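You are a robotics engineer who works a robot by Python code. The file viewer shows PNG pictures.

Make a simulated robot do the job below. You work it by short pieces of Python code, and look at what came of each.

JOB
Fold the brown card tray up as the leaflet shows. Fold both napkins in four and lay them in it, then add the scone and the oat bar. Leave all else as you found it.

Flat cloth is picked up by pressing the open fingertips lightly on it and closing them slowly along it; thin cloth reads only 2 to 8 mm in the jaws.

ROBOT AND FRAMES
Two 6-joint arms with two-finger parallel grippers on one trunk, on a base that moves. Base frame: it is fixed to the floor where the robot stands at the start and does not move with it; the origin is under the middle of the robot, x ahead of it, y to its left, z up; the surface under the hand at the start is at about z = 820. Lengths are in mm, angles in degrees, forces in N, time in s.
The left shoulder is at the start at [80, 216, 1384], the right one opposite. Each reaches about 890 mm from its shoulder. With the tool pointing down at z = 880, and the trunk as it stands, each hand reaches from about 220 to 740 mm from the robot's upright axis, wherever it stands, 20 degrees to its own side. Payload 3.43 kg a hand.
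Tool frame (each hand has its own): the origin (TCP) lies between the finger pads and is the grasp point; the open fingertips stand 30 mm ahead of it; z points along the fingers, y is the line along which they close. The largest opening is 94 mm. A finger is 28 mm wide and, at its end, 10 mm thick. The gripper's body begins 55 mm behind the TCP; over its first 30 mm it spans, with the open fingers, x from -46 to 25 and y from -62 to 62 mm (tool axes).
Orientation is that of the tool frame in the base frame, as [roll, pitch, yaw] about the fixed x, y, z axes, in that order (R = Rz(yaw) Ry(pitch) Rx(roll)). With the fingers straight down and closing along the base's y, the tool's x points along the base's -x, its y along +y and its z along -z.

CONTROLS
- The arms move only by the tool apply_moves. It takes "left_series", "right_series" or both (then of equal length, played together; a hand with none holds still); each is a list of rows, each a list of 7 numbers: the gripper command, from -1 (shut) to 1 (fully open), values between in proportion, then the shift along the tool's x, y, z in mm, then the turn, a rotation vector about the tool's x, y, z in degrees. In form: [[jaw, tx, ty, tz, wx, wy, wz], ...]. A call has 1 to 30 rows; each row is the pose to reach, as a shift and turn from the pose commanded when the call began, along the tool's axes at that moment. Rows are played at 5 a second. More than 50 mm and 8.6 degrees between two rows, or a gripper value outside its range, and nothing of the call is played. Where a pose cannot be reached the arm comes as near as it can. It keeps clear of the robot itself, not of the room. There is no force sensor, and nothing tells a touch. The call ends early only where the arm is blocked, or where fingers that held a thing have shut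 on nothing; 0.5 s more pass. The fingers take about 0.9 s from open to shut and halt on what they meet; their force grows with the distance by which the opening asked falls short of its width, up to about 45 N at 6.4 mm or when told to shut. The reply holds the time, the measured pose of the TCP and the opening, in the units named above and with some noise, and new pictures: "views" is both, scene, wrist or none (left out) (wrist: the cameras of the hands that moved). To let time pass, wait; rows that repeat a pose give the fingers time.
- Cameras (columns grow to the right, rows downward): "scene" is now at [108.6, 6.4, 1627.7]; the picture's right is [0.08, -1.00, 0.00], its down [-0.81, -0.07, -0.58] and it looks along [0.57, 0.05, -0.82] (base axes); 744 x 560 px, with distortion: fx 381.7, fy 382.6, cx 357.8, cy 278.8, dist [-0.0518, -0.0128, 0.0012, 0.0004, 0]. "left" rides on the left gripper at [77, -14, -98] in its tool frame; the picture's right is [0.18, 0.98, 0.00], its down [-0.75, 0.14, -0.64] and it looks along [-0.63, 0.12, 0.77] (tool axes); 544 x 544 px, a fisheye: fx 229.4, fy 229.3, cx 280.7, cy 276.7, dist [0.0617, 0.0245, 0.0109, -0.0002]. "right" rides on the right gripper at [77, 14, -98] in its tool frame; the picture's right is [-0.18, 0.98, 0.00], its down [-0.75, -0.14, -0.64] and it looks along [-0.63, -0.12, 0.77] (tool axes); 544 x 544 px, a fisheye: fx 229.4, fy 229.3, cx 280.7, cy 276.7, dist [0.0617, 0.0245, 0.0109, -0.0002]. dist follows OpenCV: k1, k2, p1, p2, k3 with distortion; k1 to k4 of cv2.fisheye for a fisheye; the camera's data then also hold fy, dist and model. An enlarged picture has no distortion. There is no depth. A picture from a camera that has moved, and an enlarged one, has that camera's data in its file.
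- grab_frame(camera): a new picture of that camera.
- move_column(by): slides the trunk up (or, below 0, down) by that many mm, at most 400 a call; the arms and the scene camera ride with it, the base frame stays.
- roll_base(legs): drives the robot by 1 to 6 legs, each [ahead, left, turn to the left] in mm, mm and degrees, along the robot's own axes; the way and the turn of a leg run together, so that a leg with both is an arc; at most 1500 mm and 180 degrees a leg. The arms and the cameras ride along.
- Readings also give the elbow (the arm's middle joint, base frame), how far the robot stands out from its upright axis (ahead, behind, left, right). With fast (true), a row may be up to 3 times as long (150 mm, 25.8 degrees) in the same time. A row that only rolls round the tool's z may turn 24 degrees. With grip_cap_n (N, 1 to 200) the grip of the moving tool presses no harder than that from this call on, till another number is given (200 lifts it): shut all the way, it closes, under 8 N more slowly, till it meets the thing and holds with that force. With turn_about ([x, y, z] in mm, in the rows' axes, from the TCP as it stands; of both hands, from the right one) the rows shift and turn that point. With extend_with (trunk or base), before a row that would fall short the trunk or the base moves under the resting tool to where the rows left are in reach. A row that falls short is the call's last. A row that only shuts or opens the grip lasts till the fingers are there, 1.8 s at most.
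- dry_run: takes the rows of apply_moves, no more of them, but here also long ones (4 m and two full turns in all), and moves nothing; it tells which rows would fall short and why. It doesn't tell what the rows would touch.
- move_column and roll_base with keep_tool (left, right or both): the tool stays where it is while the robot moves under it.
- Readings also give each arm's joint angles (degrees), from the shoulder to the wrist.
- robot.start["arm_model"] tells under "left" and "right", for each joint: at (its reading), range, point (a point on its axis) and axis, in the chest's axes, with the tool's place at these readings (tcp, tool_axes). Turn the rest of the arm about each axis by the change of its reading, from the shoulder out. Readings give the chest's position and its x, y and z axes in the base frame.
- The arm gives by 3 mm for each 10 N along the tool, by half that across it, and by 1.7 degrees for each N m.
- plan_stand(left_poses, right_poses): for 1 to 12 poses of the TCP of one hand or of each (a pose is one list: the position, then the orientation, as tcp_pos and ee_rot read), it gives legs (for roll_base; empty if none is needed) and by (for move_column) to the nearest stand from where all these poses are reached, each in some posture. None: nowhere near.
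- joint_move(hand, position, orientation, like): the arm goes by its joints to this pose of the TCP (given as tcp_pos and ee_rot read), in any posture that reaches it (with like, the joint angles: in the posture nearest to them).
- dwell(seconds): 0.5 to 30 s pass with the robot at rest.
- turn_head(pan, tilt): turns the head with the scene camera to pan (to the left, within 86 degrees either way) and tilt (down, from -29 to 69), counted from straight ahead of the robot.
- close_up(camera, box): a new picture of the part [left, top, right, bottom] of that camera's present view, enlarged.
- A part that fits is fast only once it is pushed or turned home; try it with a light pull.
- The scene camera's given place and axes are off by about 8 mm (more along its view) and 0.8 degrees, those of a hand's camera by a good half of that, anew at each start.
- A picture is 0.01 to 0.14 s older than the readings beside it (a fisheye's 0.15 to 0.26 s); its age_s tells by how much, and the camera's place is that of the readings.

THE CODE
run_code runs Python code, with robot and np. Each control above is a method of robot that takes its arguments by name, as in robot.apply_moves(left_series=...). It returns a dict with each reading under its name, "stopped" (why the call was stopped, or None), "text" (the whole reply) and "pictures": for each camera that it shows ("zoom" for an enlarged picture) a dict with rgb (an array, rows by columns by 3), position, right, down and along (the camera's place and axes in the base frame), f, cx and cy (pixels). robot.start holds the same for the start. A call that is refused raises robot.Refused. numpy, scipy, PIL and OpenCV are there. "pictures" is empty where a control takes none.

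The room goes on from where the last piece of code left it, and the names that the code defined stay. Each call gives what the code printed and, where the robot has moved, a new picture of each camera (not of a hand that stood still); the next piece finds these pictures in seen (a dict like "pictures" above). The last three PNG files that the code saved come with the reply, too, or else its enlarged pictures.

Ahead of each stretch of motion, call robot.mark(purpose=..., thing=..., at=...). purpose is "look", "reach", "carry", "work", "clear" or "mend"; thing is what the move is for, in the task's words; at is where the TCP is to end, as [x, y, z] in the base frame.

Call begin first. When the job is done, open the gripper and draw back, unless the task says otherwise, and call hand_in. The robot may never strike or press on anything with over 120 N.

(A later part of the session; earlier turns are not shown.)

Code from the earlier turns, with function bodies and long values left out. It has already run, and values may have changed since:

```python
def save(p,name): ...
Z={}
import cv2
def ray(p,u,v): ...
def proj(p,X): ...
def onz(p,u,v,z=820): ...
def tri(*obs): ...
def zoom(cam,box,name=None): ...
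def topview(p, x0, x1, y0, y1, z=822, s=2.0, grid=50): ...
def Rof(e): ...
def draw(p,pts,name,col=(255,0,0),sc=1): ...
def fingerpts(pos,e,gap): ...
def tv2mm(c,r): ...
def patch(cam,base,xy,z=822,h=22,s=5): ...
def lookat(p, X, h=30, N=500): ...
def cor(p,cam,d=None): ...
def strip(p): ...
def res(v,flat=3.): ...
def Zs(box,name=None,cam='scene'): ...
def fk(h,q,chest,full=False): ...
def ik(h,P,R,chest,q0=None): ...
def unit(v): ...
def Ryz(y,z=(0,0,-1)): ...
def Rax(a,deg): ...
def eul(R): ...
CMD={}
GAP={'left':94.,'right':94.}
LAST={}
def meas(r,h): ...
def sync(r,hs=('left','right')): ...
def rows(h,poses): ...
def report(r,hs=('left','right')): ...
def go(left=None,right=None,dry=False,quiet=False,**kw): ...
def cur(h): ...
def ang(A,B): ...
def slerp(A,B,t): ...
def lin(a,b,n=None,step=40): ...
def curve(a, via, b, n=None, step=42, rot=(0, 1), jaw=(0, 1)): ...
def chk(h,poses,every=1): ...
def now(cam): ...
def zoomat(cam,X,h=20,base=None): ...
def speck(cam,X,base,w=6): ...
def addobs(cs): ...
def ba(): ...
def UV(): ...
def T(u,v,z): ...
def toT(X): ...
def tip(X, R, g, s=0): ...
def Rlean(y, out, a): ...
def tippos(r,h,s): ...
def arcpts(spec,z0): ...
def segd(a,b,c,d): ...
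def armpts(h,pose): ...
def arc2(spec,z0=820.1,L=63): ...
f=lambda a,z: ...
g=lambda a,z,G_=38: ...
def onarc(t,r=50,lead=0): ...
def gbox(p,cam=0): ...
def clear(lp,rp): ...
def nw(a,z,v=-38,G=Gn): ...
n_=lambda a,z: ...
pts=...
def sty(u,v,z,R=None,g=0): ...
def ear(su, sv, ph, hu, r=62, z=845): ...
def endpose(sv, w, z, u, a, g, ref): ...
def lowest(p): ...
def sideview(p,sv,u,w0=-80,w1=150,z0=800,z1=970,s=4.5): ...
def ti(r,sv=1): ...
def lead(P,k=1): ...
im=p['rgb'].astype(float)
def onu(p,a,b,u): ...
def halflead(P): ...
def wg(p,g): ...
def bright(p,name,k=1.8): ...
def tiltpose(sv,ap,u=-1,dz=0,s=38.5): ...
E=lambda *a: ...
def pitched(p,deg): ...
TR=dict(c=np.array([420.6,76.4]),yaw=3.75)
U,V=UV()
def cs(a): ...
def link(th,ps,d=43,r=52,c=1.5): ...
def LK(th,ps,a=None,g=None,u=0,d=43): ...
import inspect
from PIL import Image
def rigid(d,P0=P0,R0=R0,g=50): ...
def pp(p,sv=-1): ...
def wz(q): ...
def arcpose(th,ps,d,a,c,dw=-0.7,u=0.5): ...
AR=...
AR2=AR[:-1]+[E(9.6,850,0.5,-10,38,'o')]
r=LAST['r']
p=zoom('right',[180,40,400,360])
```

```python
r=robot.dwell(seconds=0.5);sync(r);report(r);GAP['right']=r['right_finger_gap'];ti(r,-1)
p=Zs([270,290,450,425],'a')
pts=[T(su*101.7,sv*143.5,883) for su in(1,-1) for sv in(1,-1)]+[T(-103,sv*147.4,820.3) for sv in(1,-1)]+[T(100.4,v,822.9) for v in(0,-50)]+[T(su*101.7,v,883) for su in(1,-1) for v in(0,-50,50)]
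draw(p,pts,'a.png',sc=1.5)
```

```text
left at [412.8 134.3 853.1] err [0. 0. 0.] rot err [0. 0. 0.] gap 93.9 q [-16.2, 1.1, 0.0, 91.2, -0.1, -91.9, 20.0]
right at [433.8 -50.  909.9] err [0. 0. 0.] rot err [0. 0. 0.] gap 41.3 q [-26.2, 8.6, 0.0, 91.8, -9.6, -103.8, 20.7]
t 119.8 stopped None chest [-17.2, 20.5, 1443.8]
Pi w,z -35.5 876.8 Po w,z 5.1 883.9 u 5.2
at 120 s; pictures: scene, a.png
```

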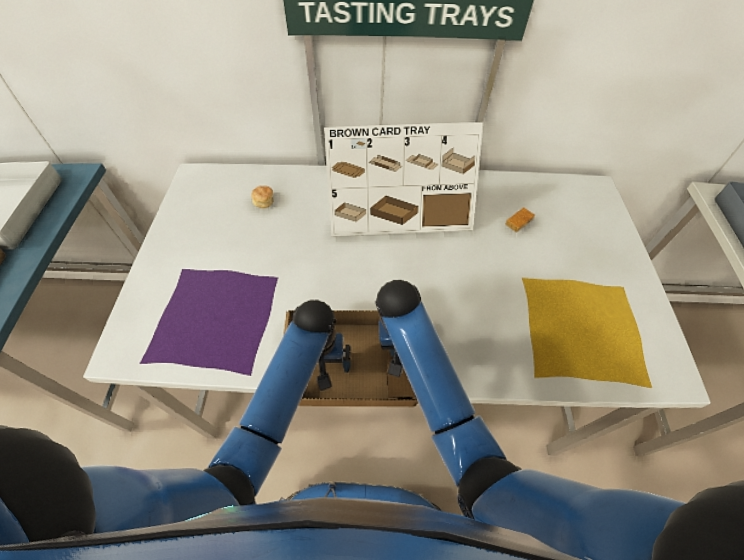

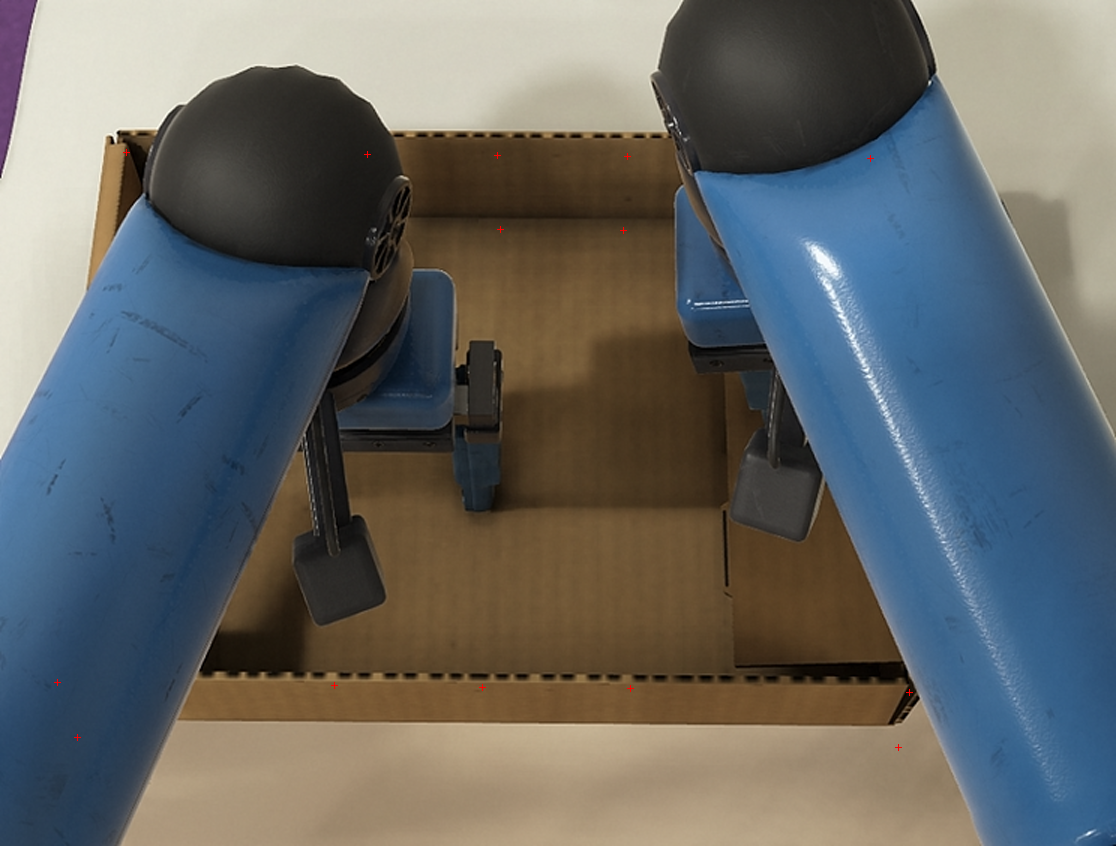

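```python
p=Z['a']
for nm,a,b,z in[('far top',420,133.5,883),('far top',650,135,883),('far top L',120,132,883),('near top',200,675,883),('near top',900,680,883),('floor far',420,216.5,822.9),('floor far',670,219,822.9),('near bot',200,719,820.3),('near bot R',889,724,820.3),('ow bot',902,723,820.3),('iw free',736,666,873),('L top out',107,138,885)]:
    print(nm,toT(onz(p,(a+.5)/1.5-.5,(b+.5)/1.5-.5,z)))
p=cor(now('right'),'right')
im=sideview(p,-1,-93,-90,40,800,920,6);Image.fromarray(im).save('b.png')
p=cor(now('left'),'left')
im=sideview(p,-1,100,-100,30,800,920,6);Image.fromarray(np.clip(im*1.8,0,255).astype(np.uint8)).save('c.png')
```

```text
far top [110.9  30.1 883. ]
far top [111.1 -59.1 883. ]
far top L [110.5 146.7 883. ]
near top [-98.9  95.5 883. ]
near top [ -97.9 -140.9  883. ]
floor far [105.9  32.9 822.9]
floor far [105.7 -69.  822.9]
near bot [-96.1 103.8 820.3]
near bot R [ -95.1 -144.6  820.3]
ow bot [ -94.7 -149.3  820.3]
iw free [-90.8 -86.5 873. ]
L top out [106.7 151.  885. ]
at 120 s; pictures: b.png, c.png
```

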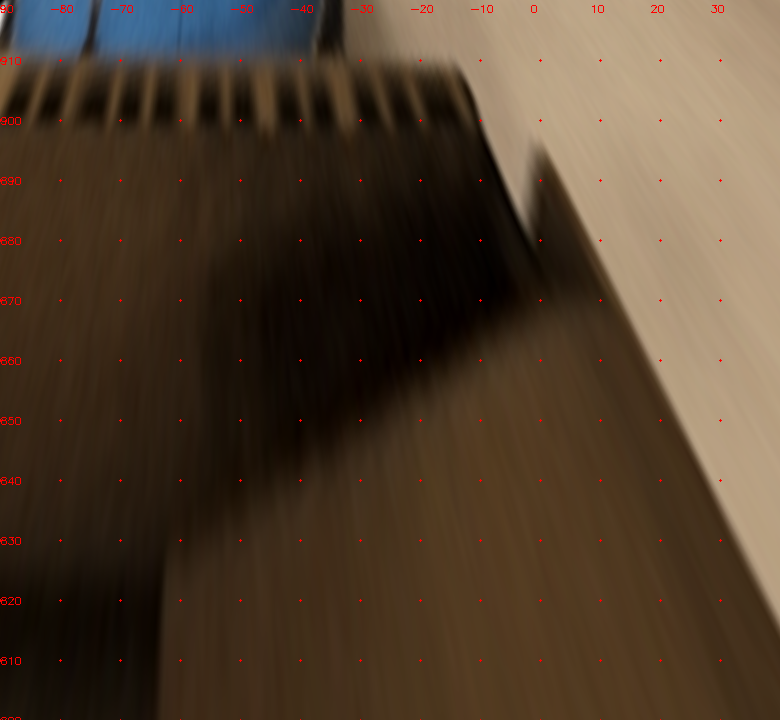

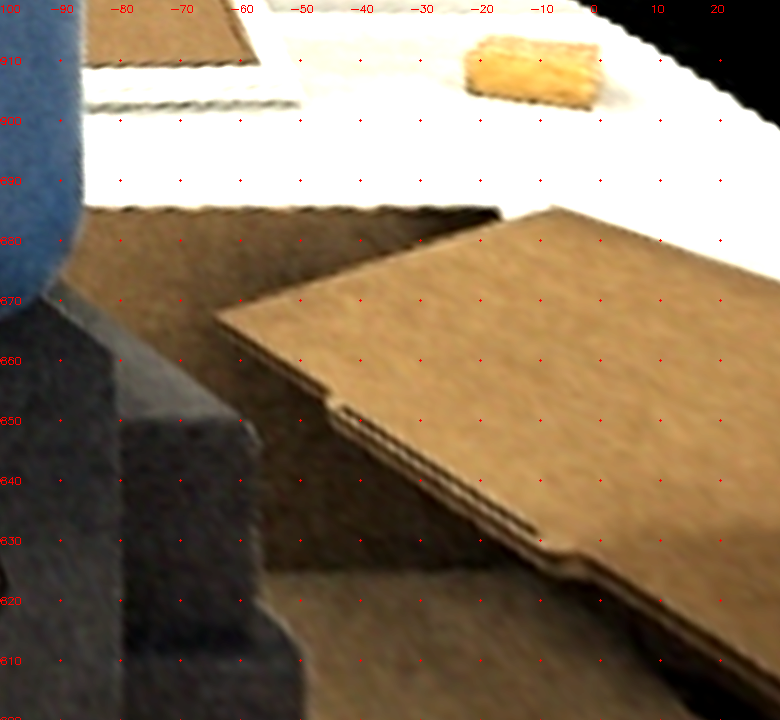

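```python
print(TR)
TR['c']=np.array(TR['c'])+6*U[:len(TR['c'])];TR['yaw']=3.85
U,V=UV();RL=Ryz(V)
print(TR,toT(CMD['left'][0]),pp(cur('right')))
Lh=(np.array([CMD['left'][0][0],CMD['left'][0][1],843.]),CMD['left'][1],94)
a1=E(-44,887,0,-9,52,'q');a2=E(-50,886.5,0,-6,57,'q')
print(pp(a1),pp(a2))
robot.mark(purpose='mend',thing='right inner wall of the card tray',at=list(map(float,a2[0])))
r=go(left=[Lh]*3,right=[wg(a1,57),a2,a2]);ti(r,-1)
p=zoom('right',[180,40,400,360]);p=now('right');bright(p,'c.png',1.5)
Zs([370,370,430,415],'a')
```

```text
{'c': array([420.6,  76.4]), 'yaw': 3.75}
{'c': array([426.6,  76.8]), 'yaw': 3.85} [ -9.9  58.3 853.1] Pi -35.5 876.8 Po 5.1 883.9 u -1.0 lean -10.0 g 41.3
Pi -38.3 882.8 Po 13.1 891.0 u -0.0 lean -9.0 g 52.0 Pi -44.5 882.1 Po 12.2 888.0 u -0.0 lean -6.0 g 57.0
left at [412.8 134.3 852.8] err [0.  0.  9.8] rot err [0. 0. 0.] gap 93.9 q [-16.2, 1.4, 0.0, 90.5, -0.1, -91.7, 20.0]
right at [432.6 -52.  912.9] err [-2.6 -1.  -2. ] rot err [0.4 0.1 0. ] gap 57.3 q [-23.8, 7.9, 0.0, 93.3, -5.4, -103.3, 18.7]
t 120.6 stopped None chest [-20.1, 20.6, 1444.1]
Pi w,z -44.1 880.2 Po w,z 12.9 885.8 u -2.7
at 121 s; pictures: scene, right, c.png, a.png
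```

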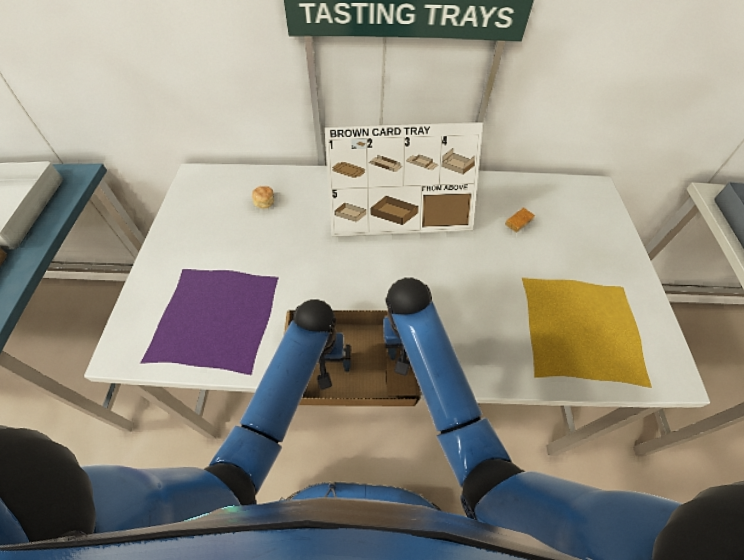

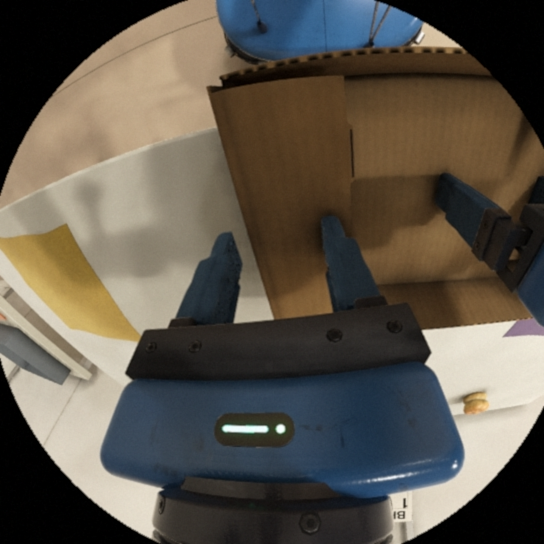

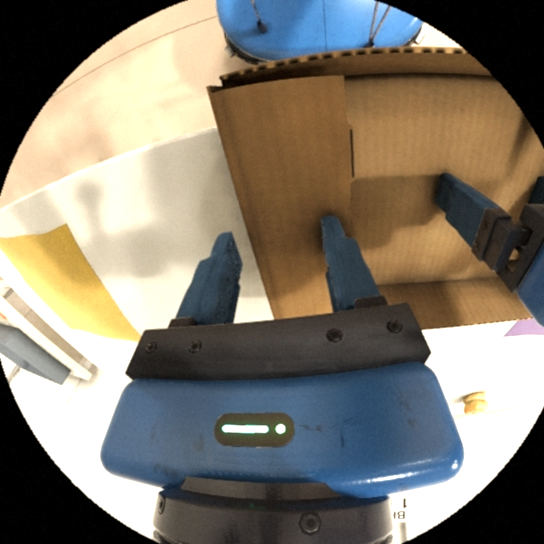

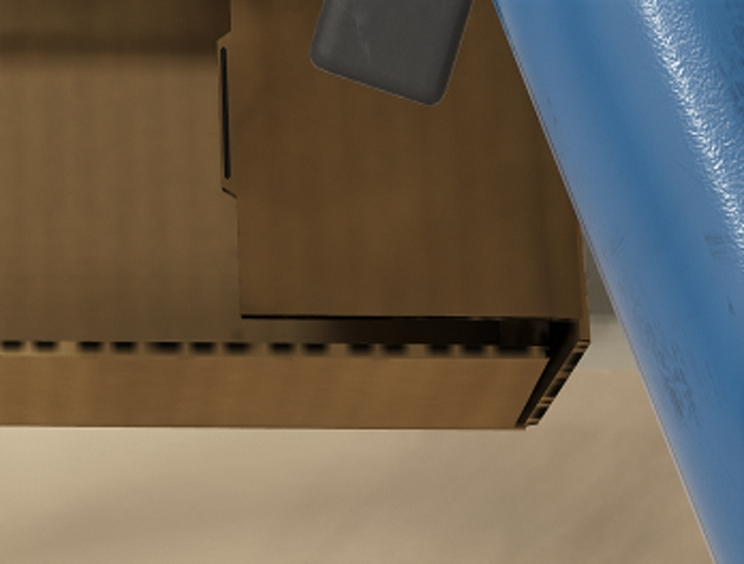

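```python
pr=cor(now('right'),'right')
for a,b in[(208,89),(247,228),(274,319)]: print(wz(toT(onz(pr,a,b,885.5))),toT(onz(pr,a,b,885.5))[0])
for a,b in[(344,76),(352,200)]: print('free',toT(onz(pr,a,b,878)))
p=Z['a']
for nm,a,b,z in[('lw bot',516,427,820.3),('ow bot',537,423,820.3),('ow top',590,341,885),('lw top',548,358,885)]: print(nm,toT(onz(p,a,b,z)))
AR=[arcpose(*x,dw=0,u=2) for x in[(88,201,47.5,-5,7.5),(88,211,47.5,-5,6),(88.5,222,47.3,-6.5,5),(89,233,47,-8.5,3.5)]]+[E(10.5,851.5,2,-10,38.5,'o')]
for p_ in AR: print(pp(p_))
```

```text
(np.float64(3.4), np.float64(885.5)) -99.54696282386827
(np.float64(3.0), np.float64(885.5)) -16.98332267522251
(np.float64(3.1), np.float64(885.5)) 73.36550790594427
free [-93.7 -84.  878. ]
free [-25.2 -83.6 878. ]
lw bot [-101.4 -144.4  820.3]
ow bot [-100.6 -148.8  820.3]
ow top [-102.8 -151.4  885. ]
lw top [-106.2 -142.9  885. ]
Pi -43.9 872.8 Po 11.9 877.6 u 2.0 lean -5.0 g 56.0
Pi -41.5 864.4 Po 11.0 869.0 u 2.0 lean -5.0 g 52.8
Pi -37.6 856.1 Po 11.1 861.7 u 2.0 lean -6.5 g 49.0
Pi -32.2 849.0 Po 10.6 855.4 u 2.0 lean -8.5 g 43.2
Pi -27.4 844.8 Po 10.5 851.5 u 2.0 lean -10.0 g 38.5
at 121 s; pictures: none, as the robot has not moved
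```

```python
AR=[(p_[0]+[0,0,1.2 if i<4 else 0],p_[1],p_[2]) for i,p_ in enumerate(AR)]
robot.mark(purpose='work',thing='right inner wall of the card tray',at=list(map(float,AR[-1][0])))
r=go(right=AR);ti(r,-1);print(pp(cur('right')))
p=cor(now('left'),'left');Image.fromarray(np.clip(cv2.resize(p['rgb'],None,fx=2,fy=2,interpolation=cv2.INTER_CUBIC)*1.8,0,255).astype(np.uint8)).save('c.png')
im=sideview(p,-1,96,-100,30,800,920,6);Image.fromarray(np.clip(im*1.8,0,255).astype(np.uint8)).save('b.png')
```

```text
left at [412.8 134.3 852.8] err [0.  0.  9.8] rot err [0. 0. 0.] gap 93.9 q [-16.2, 1.4, 0.0, 90.6, -0.1, -91.8, 20.0]
right at [435.5 -56.4 877. ] err [-2.1  0.1 -0.7] rot err [ 0.4 -0.2  0.1] gap 38.2 q [-24.9, 8.6, 0.0, 85.8, -9.0, -97.6, 20.0]
t 122.0 stopped None chest [-20.1, 21.1, 1443.9]
Pi w,z -27.7 844.2 Po w,z 9.9 850.6 u 0.1
Pi -27.4 844.8 Po 10.5 851.5 u 2.0 lean -10.0 g 38.5
at 122 s; pictures: scene, right, c.png, b.png
```

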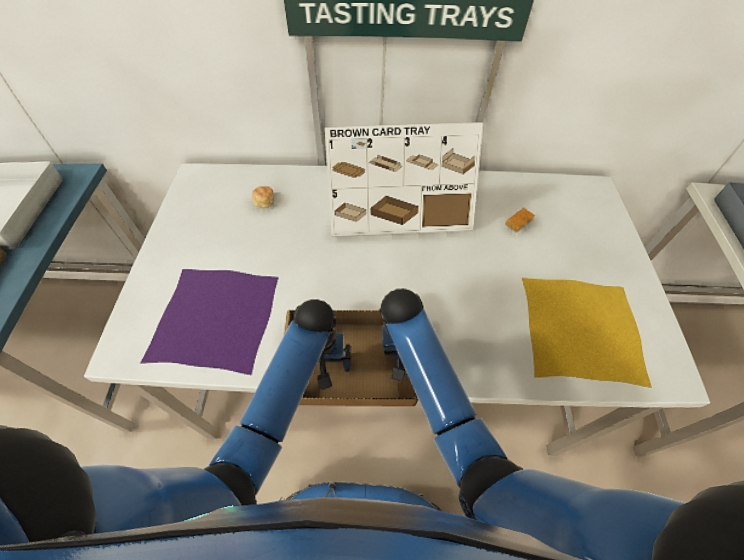

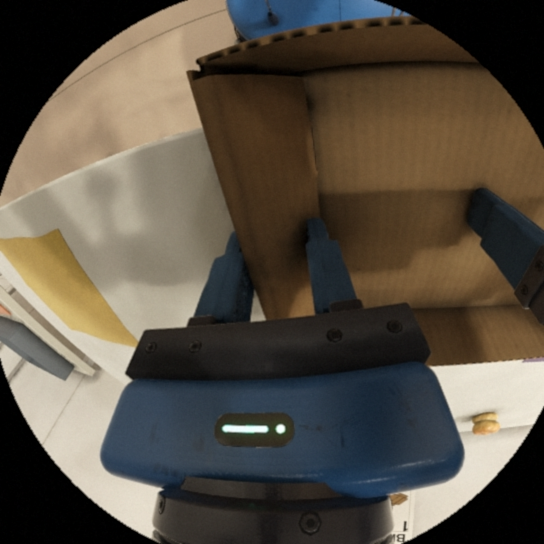

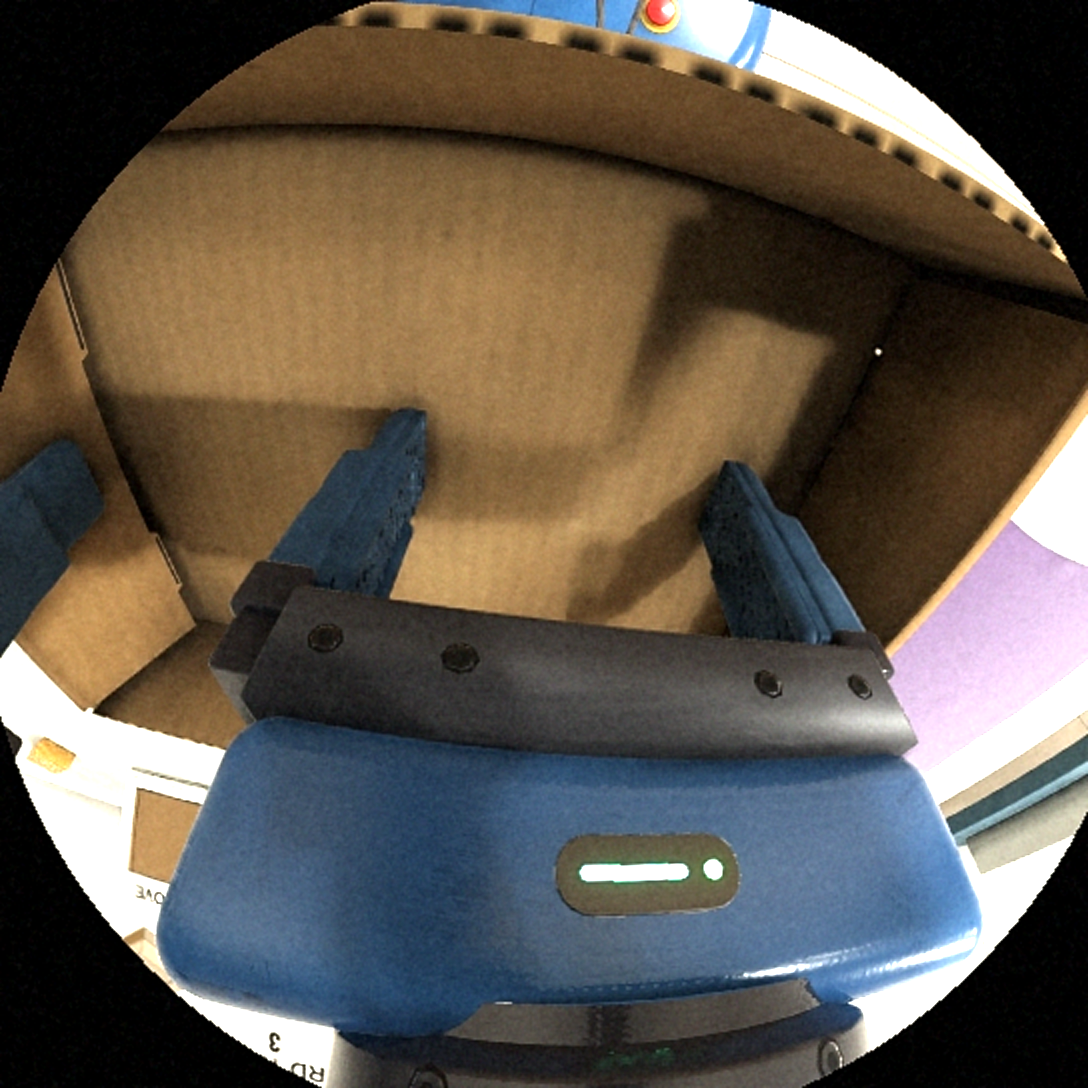

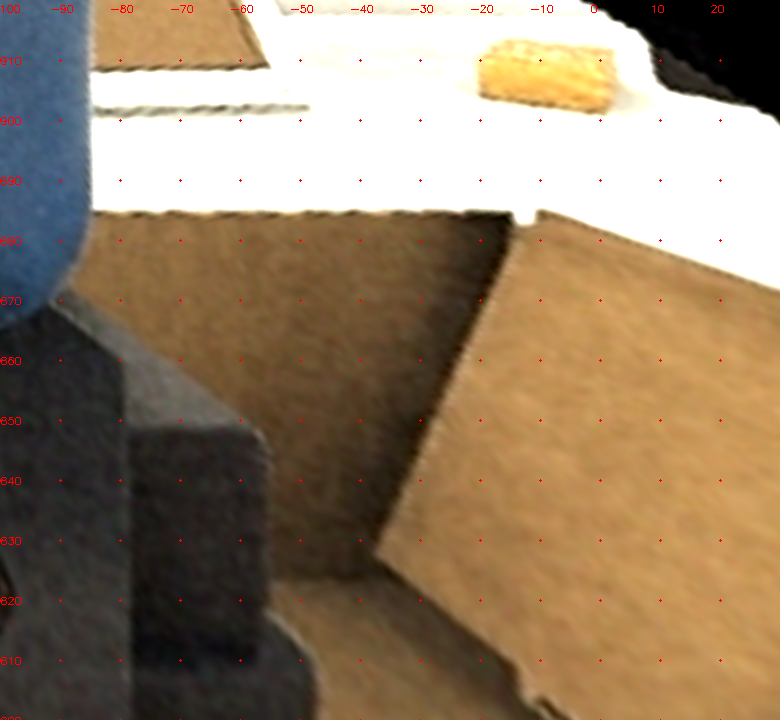

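```python
u=2;dz=1.5;dw=0.5
SQ=[wg(E(8.5+dw,849.5+dz,u,-10,35,'o'),29), wg(E(8+dw,849.5+dz,u,-10,28,'o'),20), wg(E(8+dw,850+dz,u,-10,21,'o'),0)]+[wg(E(8+dw,850+dz,u,-10,15.5,'o'),0)]*3
robot.mark(purpose='work',thing='right inner wall, pressed out against the ears',at=list(map(float,SQ[-1][0])))
r=go(right=SQ);ti(r,-1);print(pp(cur('right')))
p=cor(now('left'),'left');Image.fromarray(np.clip(cv2.resize(p['rgb'],None,fx=2,fy=2,interpolation=cv2.INTER_CUBIC)*1.8,0,255).astype(np.uint8)).save('c.png')
im=sideview(p,-1,96,-100,30,800,920,6);Image.fromarray(np.clip(im*1.8,0,255).astype(np.uint8)).save('b.png')
p=zoom('right',[230,50,370,220]);bright(p,'a.png',2.0)
```

```text
left at [412.8 134.4 852.8] err [0.  0.1 9.8] rot err [0. 0. 0.] gap 93.9 q [-16.1, 1.5, 0.0, 90.5, -0.1, -91.7, 19.9]
right at [436.5 -64.9 879.1] err [-1.7  0.9 -0.6] rot err [ 2.6  0.2 -0. ] gap 14.3 q [-22.8, 7.9, 0.0, 87.2, -7.0, -97.5, 18.0]
t 123.9 stopped None chest [-20.5, 20.6, 1444.0]
Pi w,z -8.6 848.4 Po w,z 5.6 850.3 u 0.4
Pi 0.9 850.2 Po 0.9 850.2 u 2.0 lean -10.0 g 0.0
at 124 s; pictures: scene, right, c.png, b.png, a.png
```

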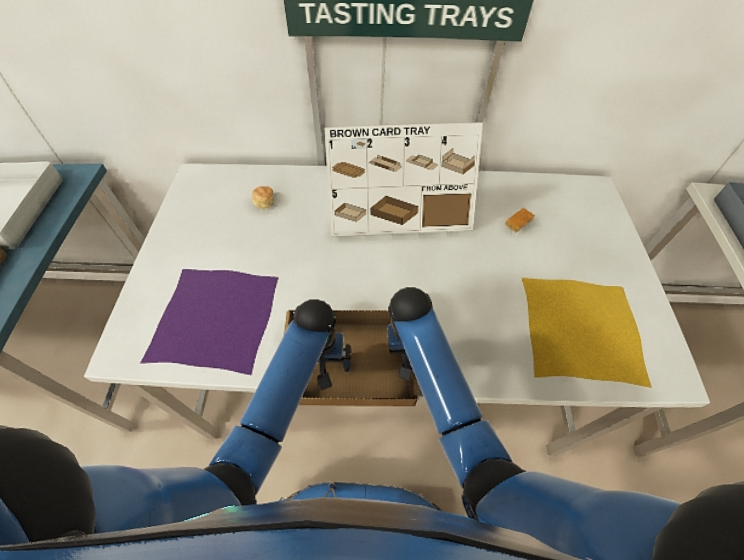

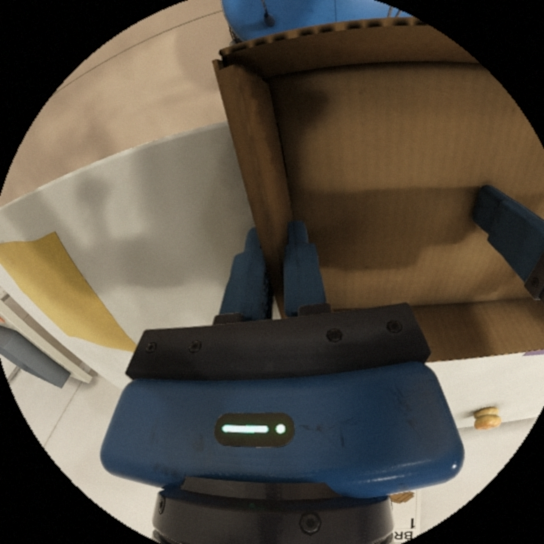

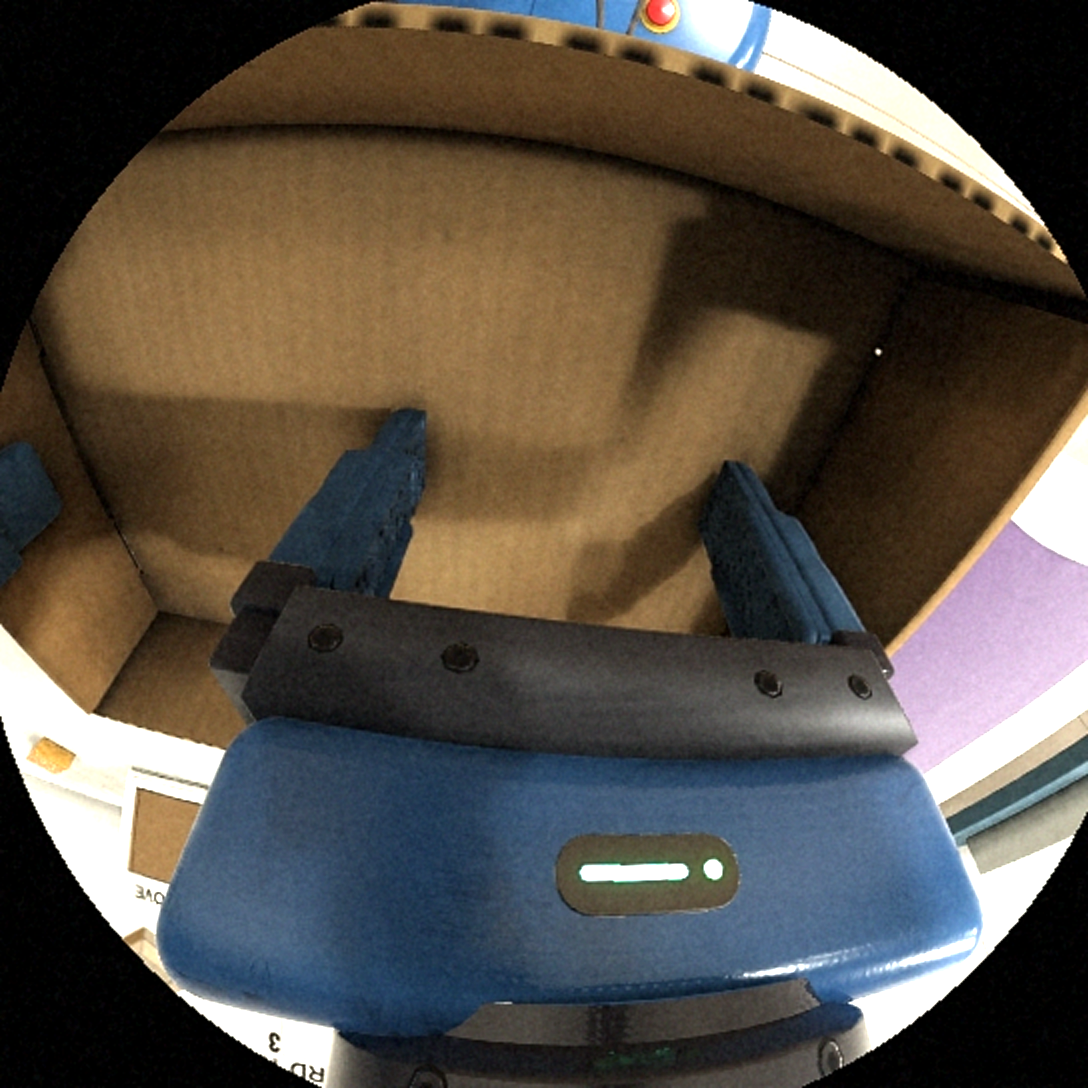

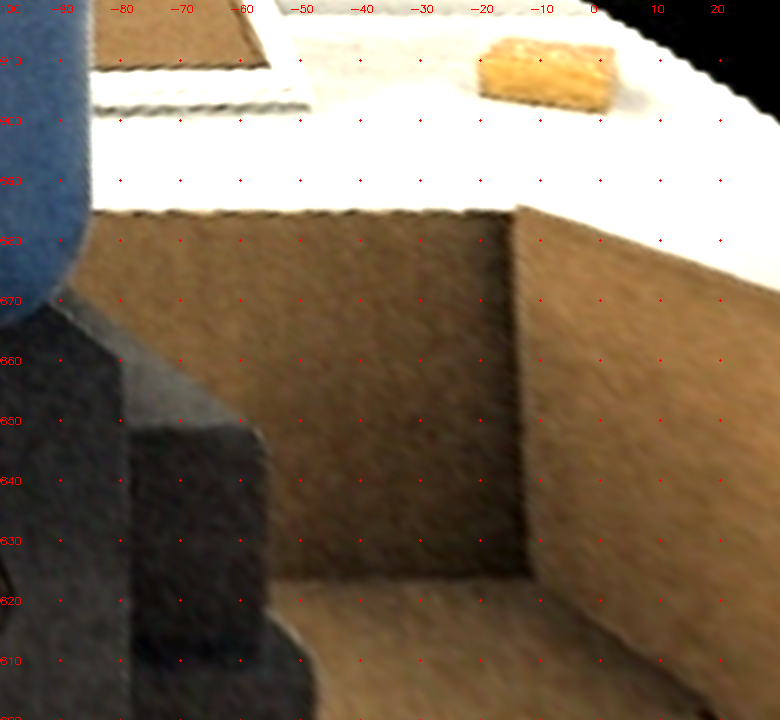

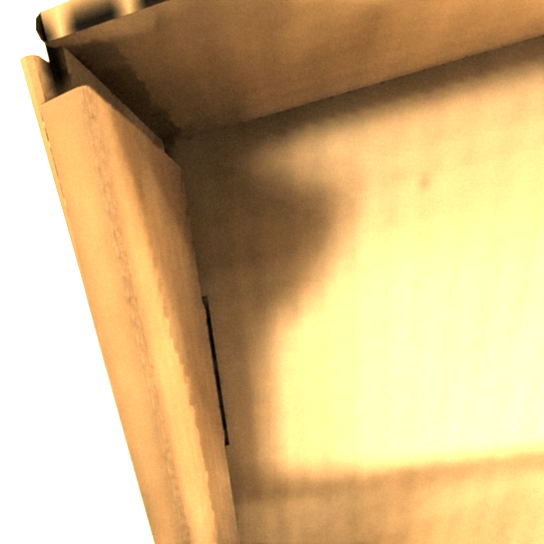

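```python
p=zoom('left',[35,240,105,310]);bright(p,'a.png',2.2)
p=zoom('left',[0,130,70,200]);bright(p,'b.png',3.5)
p=zoom('right',[260,120,320,180]);bright(p,'c.png',2.2)
```

```text
at 124 s; pictures: a.png, b.png, c.png
```

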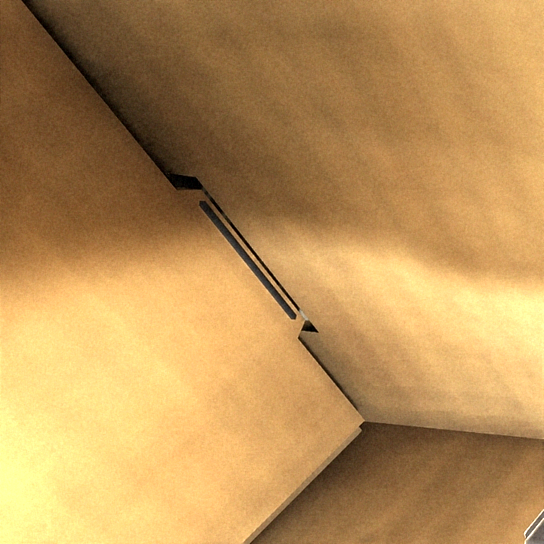

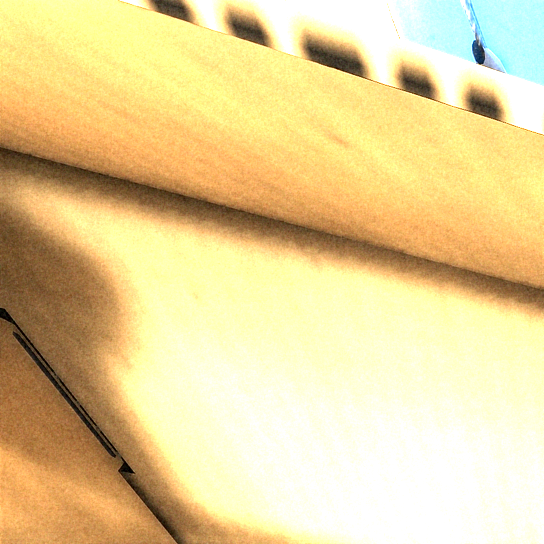

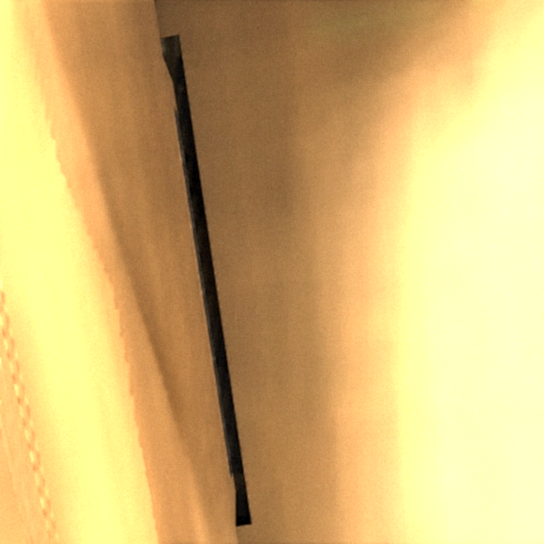

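```python
TL=[tiltpose(-1,ap,2,dz+.6,37.7) for ap,dz in[(10,-.5),(13,-1),(16,-2),(18.5,-3.5),(21,-4.5)]]
TL=[(p_[0]-0.3*V,p_[1],0) for p_ in TL]
print(pp(cur('right')))
for p_ in TL: print(pp(p_),clear(cur('left'),p_))
print(chk('right',TL))
```

```text
Pi 0.9 850.2 Po 0.9 850.2 u 2.0 lean -10.0 g 0.0
Pi 1.8 848.9 Po 1.8 848.9 u 2.0 lean -12.0 g 0.0 {'axes': 162, 'grip': 55, 'ik': (0.0, 0.0)}
Pi 2.7 848.2 Po 2.7 848.2 u 2.0 lean -15.0 g 0.0 {'axes': 151, 'grip': 48, 'ik': (0.0, 0.0)}
Pi 3.6 847.0 Po 3.6 847.0 u 2.0 lean -18.0 g 0.0 {'axes': 139, 'grip': 42, 'ik': (0.0, 0.0)}
Pi 4.4 845.3 Po 4.4 845.3 u 2.0 lean -20.5 g 0.0 {'axes': 130, 'grip': 37, 'ik': (0.0, 0.0)}
Pi 5.2 844.1 Po 5.2 844.1 u 2.0 lean -23.0 g 0.0 {'axes': 120, 'grip': 34, 'ik': (0.0, 0.0)}
right n 5 worst 0.0 min [-29.7   9.1   0.   77.8 -20.9 -99.7  19.5] max [-24.7  11.9   0.   84.9 -11.3 -98.3  23.9]
None
at 124 s; pictures: none, as the robot has not moved
```

```python
robot.mark(purpose='work',thing='right inner wall tabs into their slots',at=list(map(float,TL[-1][0])))
r=go(right=TL,grip_cap_n=32);ti(r,-1)
p=zoom('left',[35,240,105,310]);bright(p,'a.png',2.2)
p=zoom('left',[0,145,60,205]);bright(p,'b.png',3.0)
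```

```text
left at [412.8 134.3 852.8] err [0.  0.  9.8] rot err [ 0.  -0.2 -0. ] gap 93.9 q [-16.1, 1.5, 0.0, 90.3, -0.1, -91.5, 19.9]
right at [436.4 -62.1 876.9] err [-1.6  1.5  5.2] rot err [ 3.1  0.1 -0. ] gap 23.0 q [-28.6, 11.0, 0.0, 80.8, -18.2, -99.9, 22.8]
t 125.4 stopped None chest [-22.1, 20.7, 1444.0]
Pi w,z -8.8 844.8 Po w,z 12.9 852.6 u 0.5
at 125 s; pictures: scene, right, a.png, b.png
```

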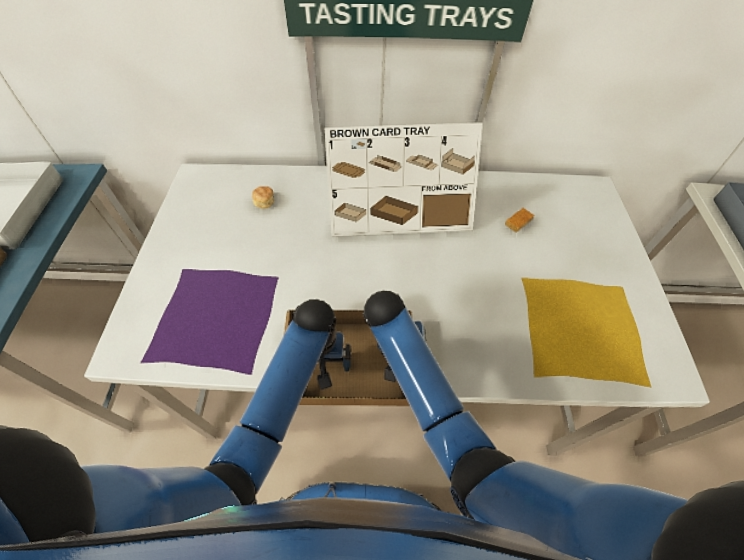

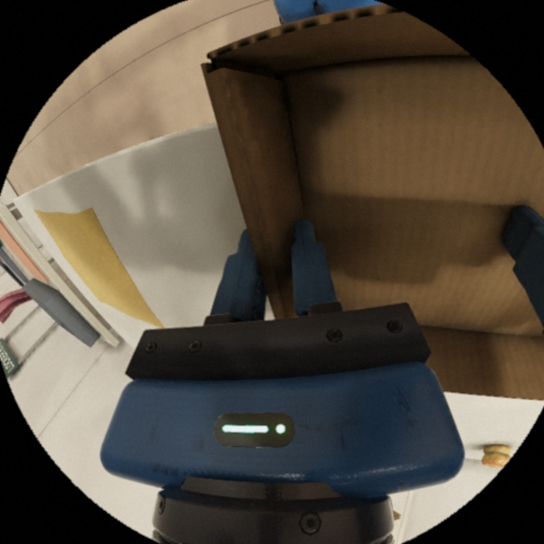

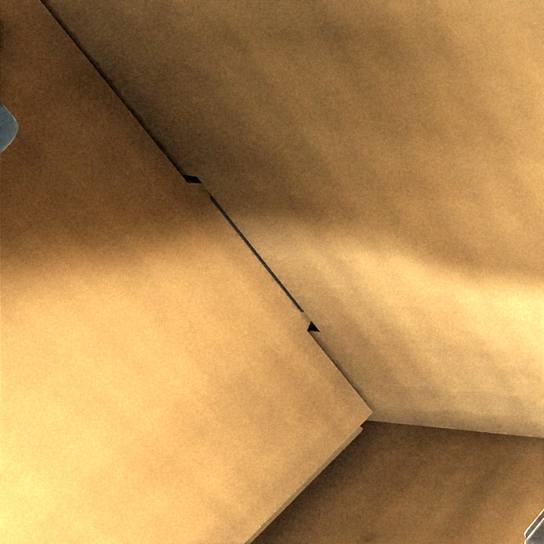

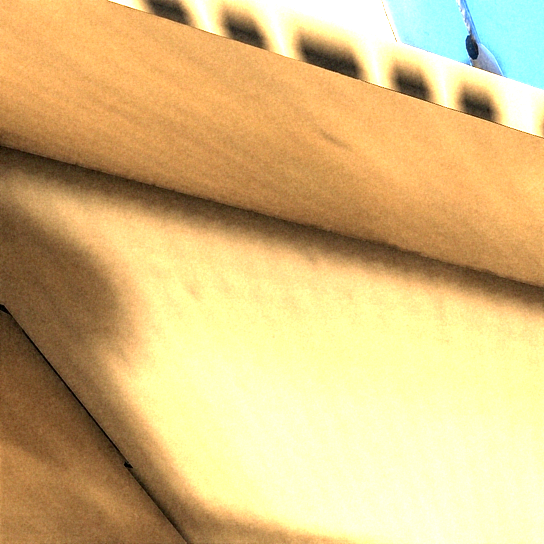

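```python
u=1.5
RE=[wg(tiltpose(-1,21,2,-1,37.7),32),E(-1,849,u,-18,40,'c'),E(-3,854,u,-12,42,'c'),E(-3,875,u,-6,42,'c'),E(-4,897,u,-2,42,'c'),E(-3,901,u,0,42,'o'),E(-8.5,896,u,0,42,'o')]
for p_ in RE: print(pp(p_))
robot.mark(purpose='work',thing='top of the right end wall',at=list(map(float,RE[-1][0])))
r=go(right=RE,grip_cap_n=200);ti(r,-1)
p=zoom('left',[35,240,105,310]);bright(p,'a.png',2.2)
p=zoom('left',[0,145,60,205]);bright(p,'b.png',3.0)
pr=cor(now('right'),'right');draw(pr,[T(uu,-147.4-w,886) for uu in(-95,-50,0,50) for w in(1.3,-7.3)],'c.png',sc=2)
```

```text
Pi -9.9 840.8 Po 19.6 853.3 u 2.0 lean -23.0 g 32.0
Pi -20.0 842.8 Po 18.0 855.2 u 1.5 lean -18.0 g 40.0
Pi -23.5 849.6 Po 17.5 858.4 u 1.5 lean -12.0 g 42.0
Pi -23.9 872.8 Po 17.9 877.2 u 1.5 lean -6.0 g 42.0
Pi -25.0 896.3 Po 17.0 897.7 u 1.5 lean -2.0 g 42.0
Pi -45.0 901.0 Po -3.0 901.0 u 1.5 lean -0.0 g 42.0
Pi -50.5 896.0 Po -8.5 896.0 u 1.5 lean -0.0 g 42.0
left at [412.9 134.3 852.8] err [0.1 0.  9.8] rot err [-0. -0. -0.] gap 93.9 q [-16.1, 1.4, 0.0, 90.6, -0.1, -91.8, 19.9]
right at [433.6 -41.5 923.5] err [-2.4 -0.8 -2.5] rot err [0.2 0.1 0. ] gap 42.1 q [-22.4, 7.9, 0.0, 95.5, 0.2, -103.6, 18.4]
t 127.4 stopped None chest [-20.1, 20.6, 1444.0]
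Pi w,z -50.1 893.6 Po w,z -8.0 893.4 u -1.0
at 127 s; pictures: scene, right, a.png, b.png, c.png
```

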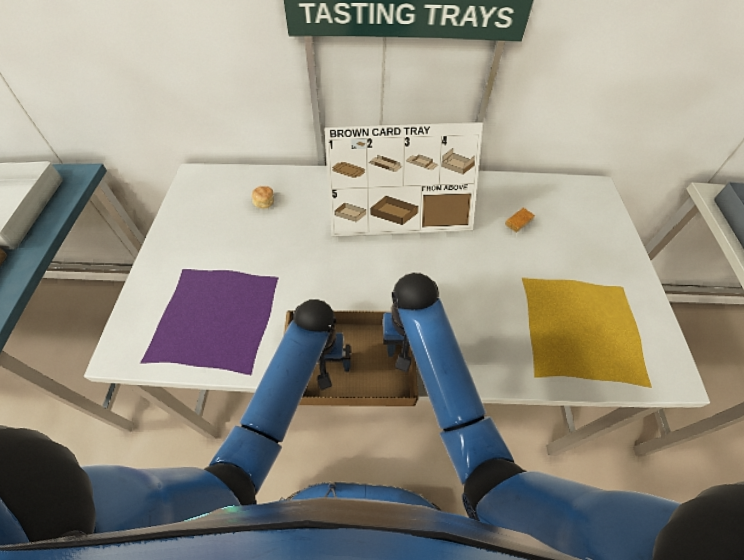

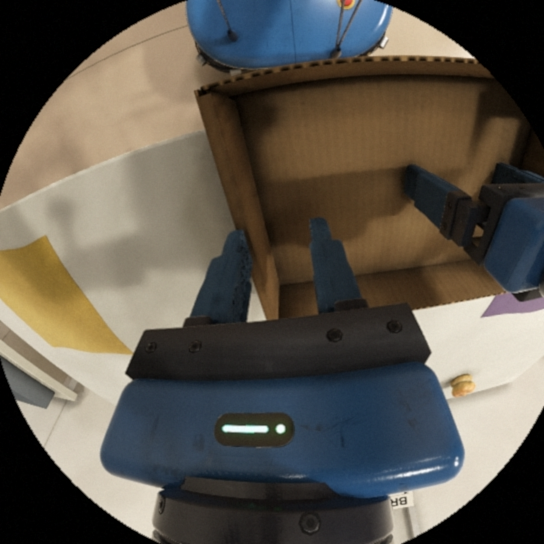

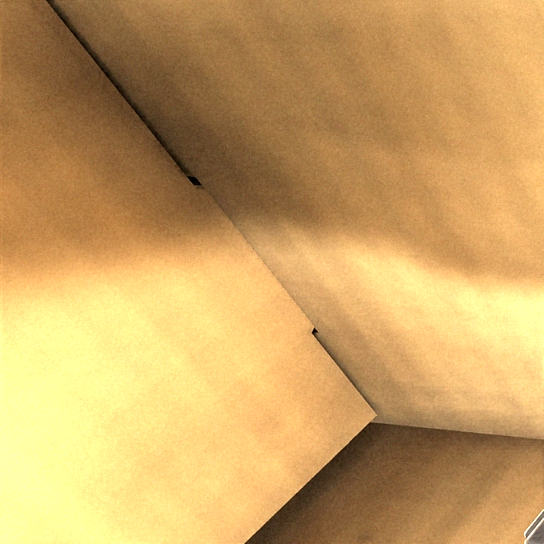

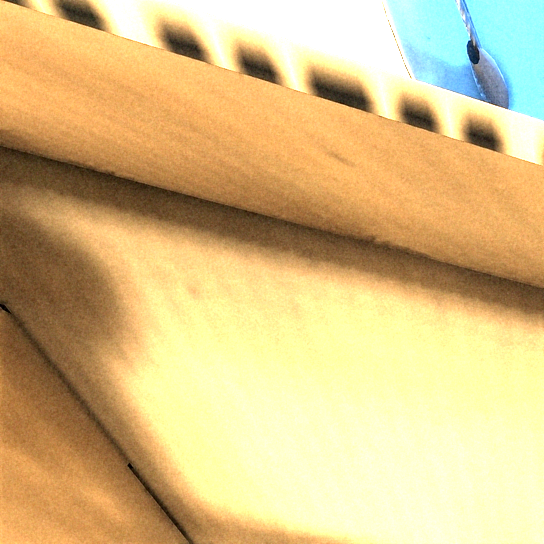

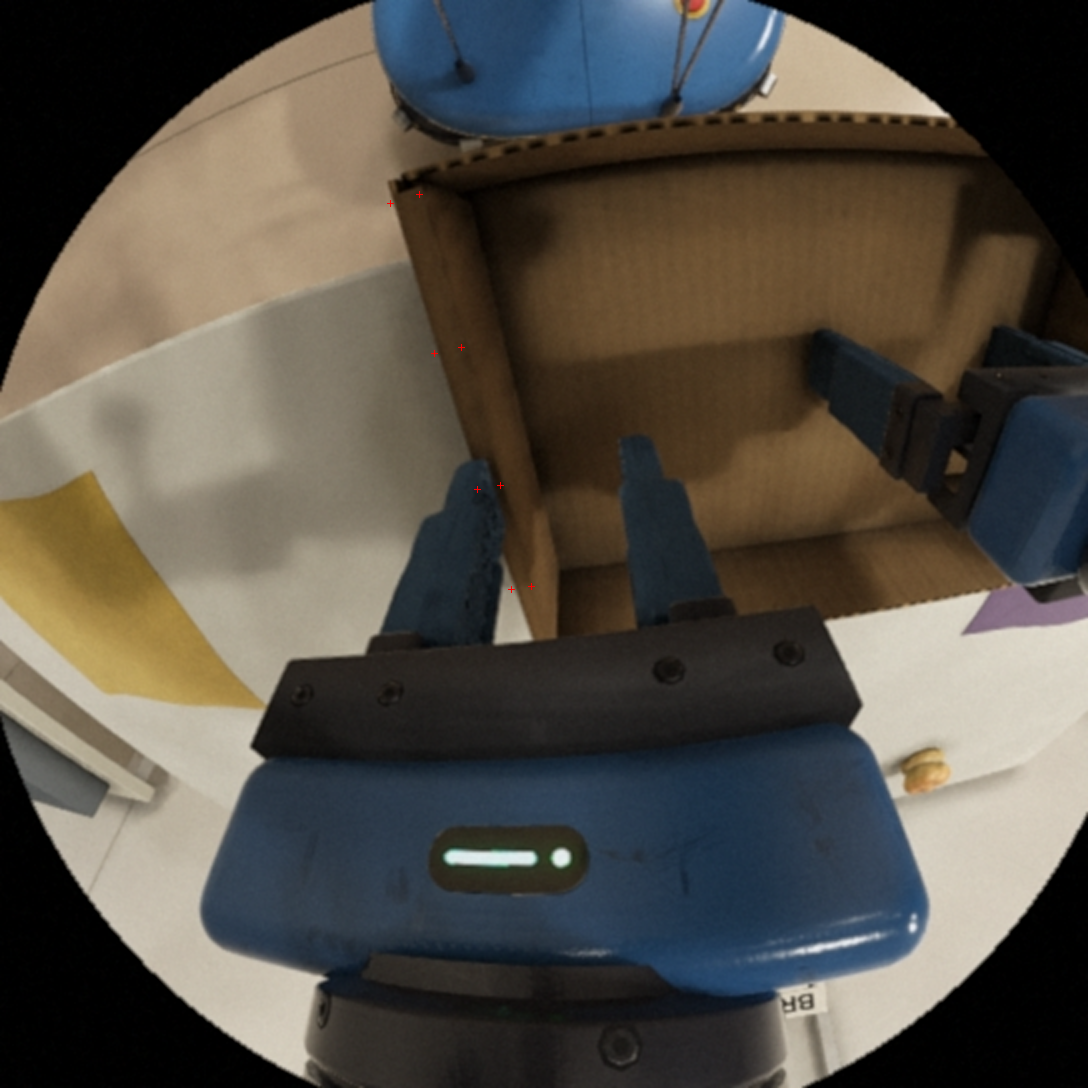

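```python
PR=[E(-11,890,1.5,0,42,'o'),E(-11,884.5,1.5,0,42,'o'),E(-11,882,1.5,0,42,'o')]
robot.mark(purpose='work',thing='top of the right end wall',at=list(map(float,PR[-1][0])))
r=go(right=PR);ti(r,-1)
p=zoom('left',[35,240,105,310]);bright(p,'a.png',2.2)
p=zoom('left',[0,145,60,205]);bright(p,'b.png',3.0)
ps=cor(now('scene'),'scene')
Image.fromarray(topview(ps,200,1150,-900,900,0,0.7,100)).save('c.png')
```

```text
left at [412.8 134.3 852.9] err [0.  0.  9.9] rot err [ 0.  -0.2  0. ] gap 93.9 q [-16.1, 1.6, 0.0, 90.3, -0.1, -91.5, 20.0]
right at [433.5 -38.9 916. ] err [-2.3 -0.7  4. ] rot err [-0.3 -0.1  0. ] gap 42.1 q [-22.8, 8.0, 0.0, 93.7, -0.2, -102.0, 18.8]
t 128.2 stopped None chest [-22.0, 20.9, 1444.3]
Pi w,z -52.4 885.9 Po w,z -10.3 886.1 u -0.8
at 128 s; pictures: scene, right, a.png, b.png, c.png
```

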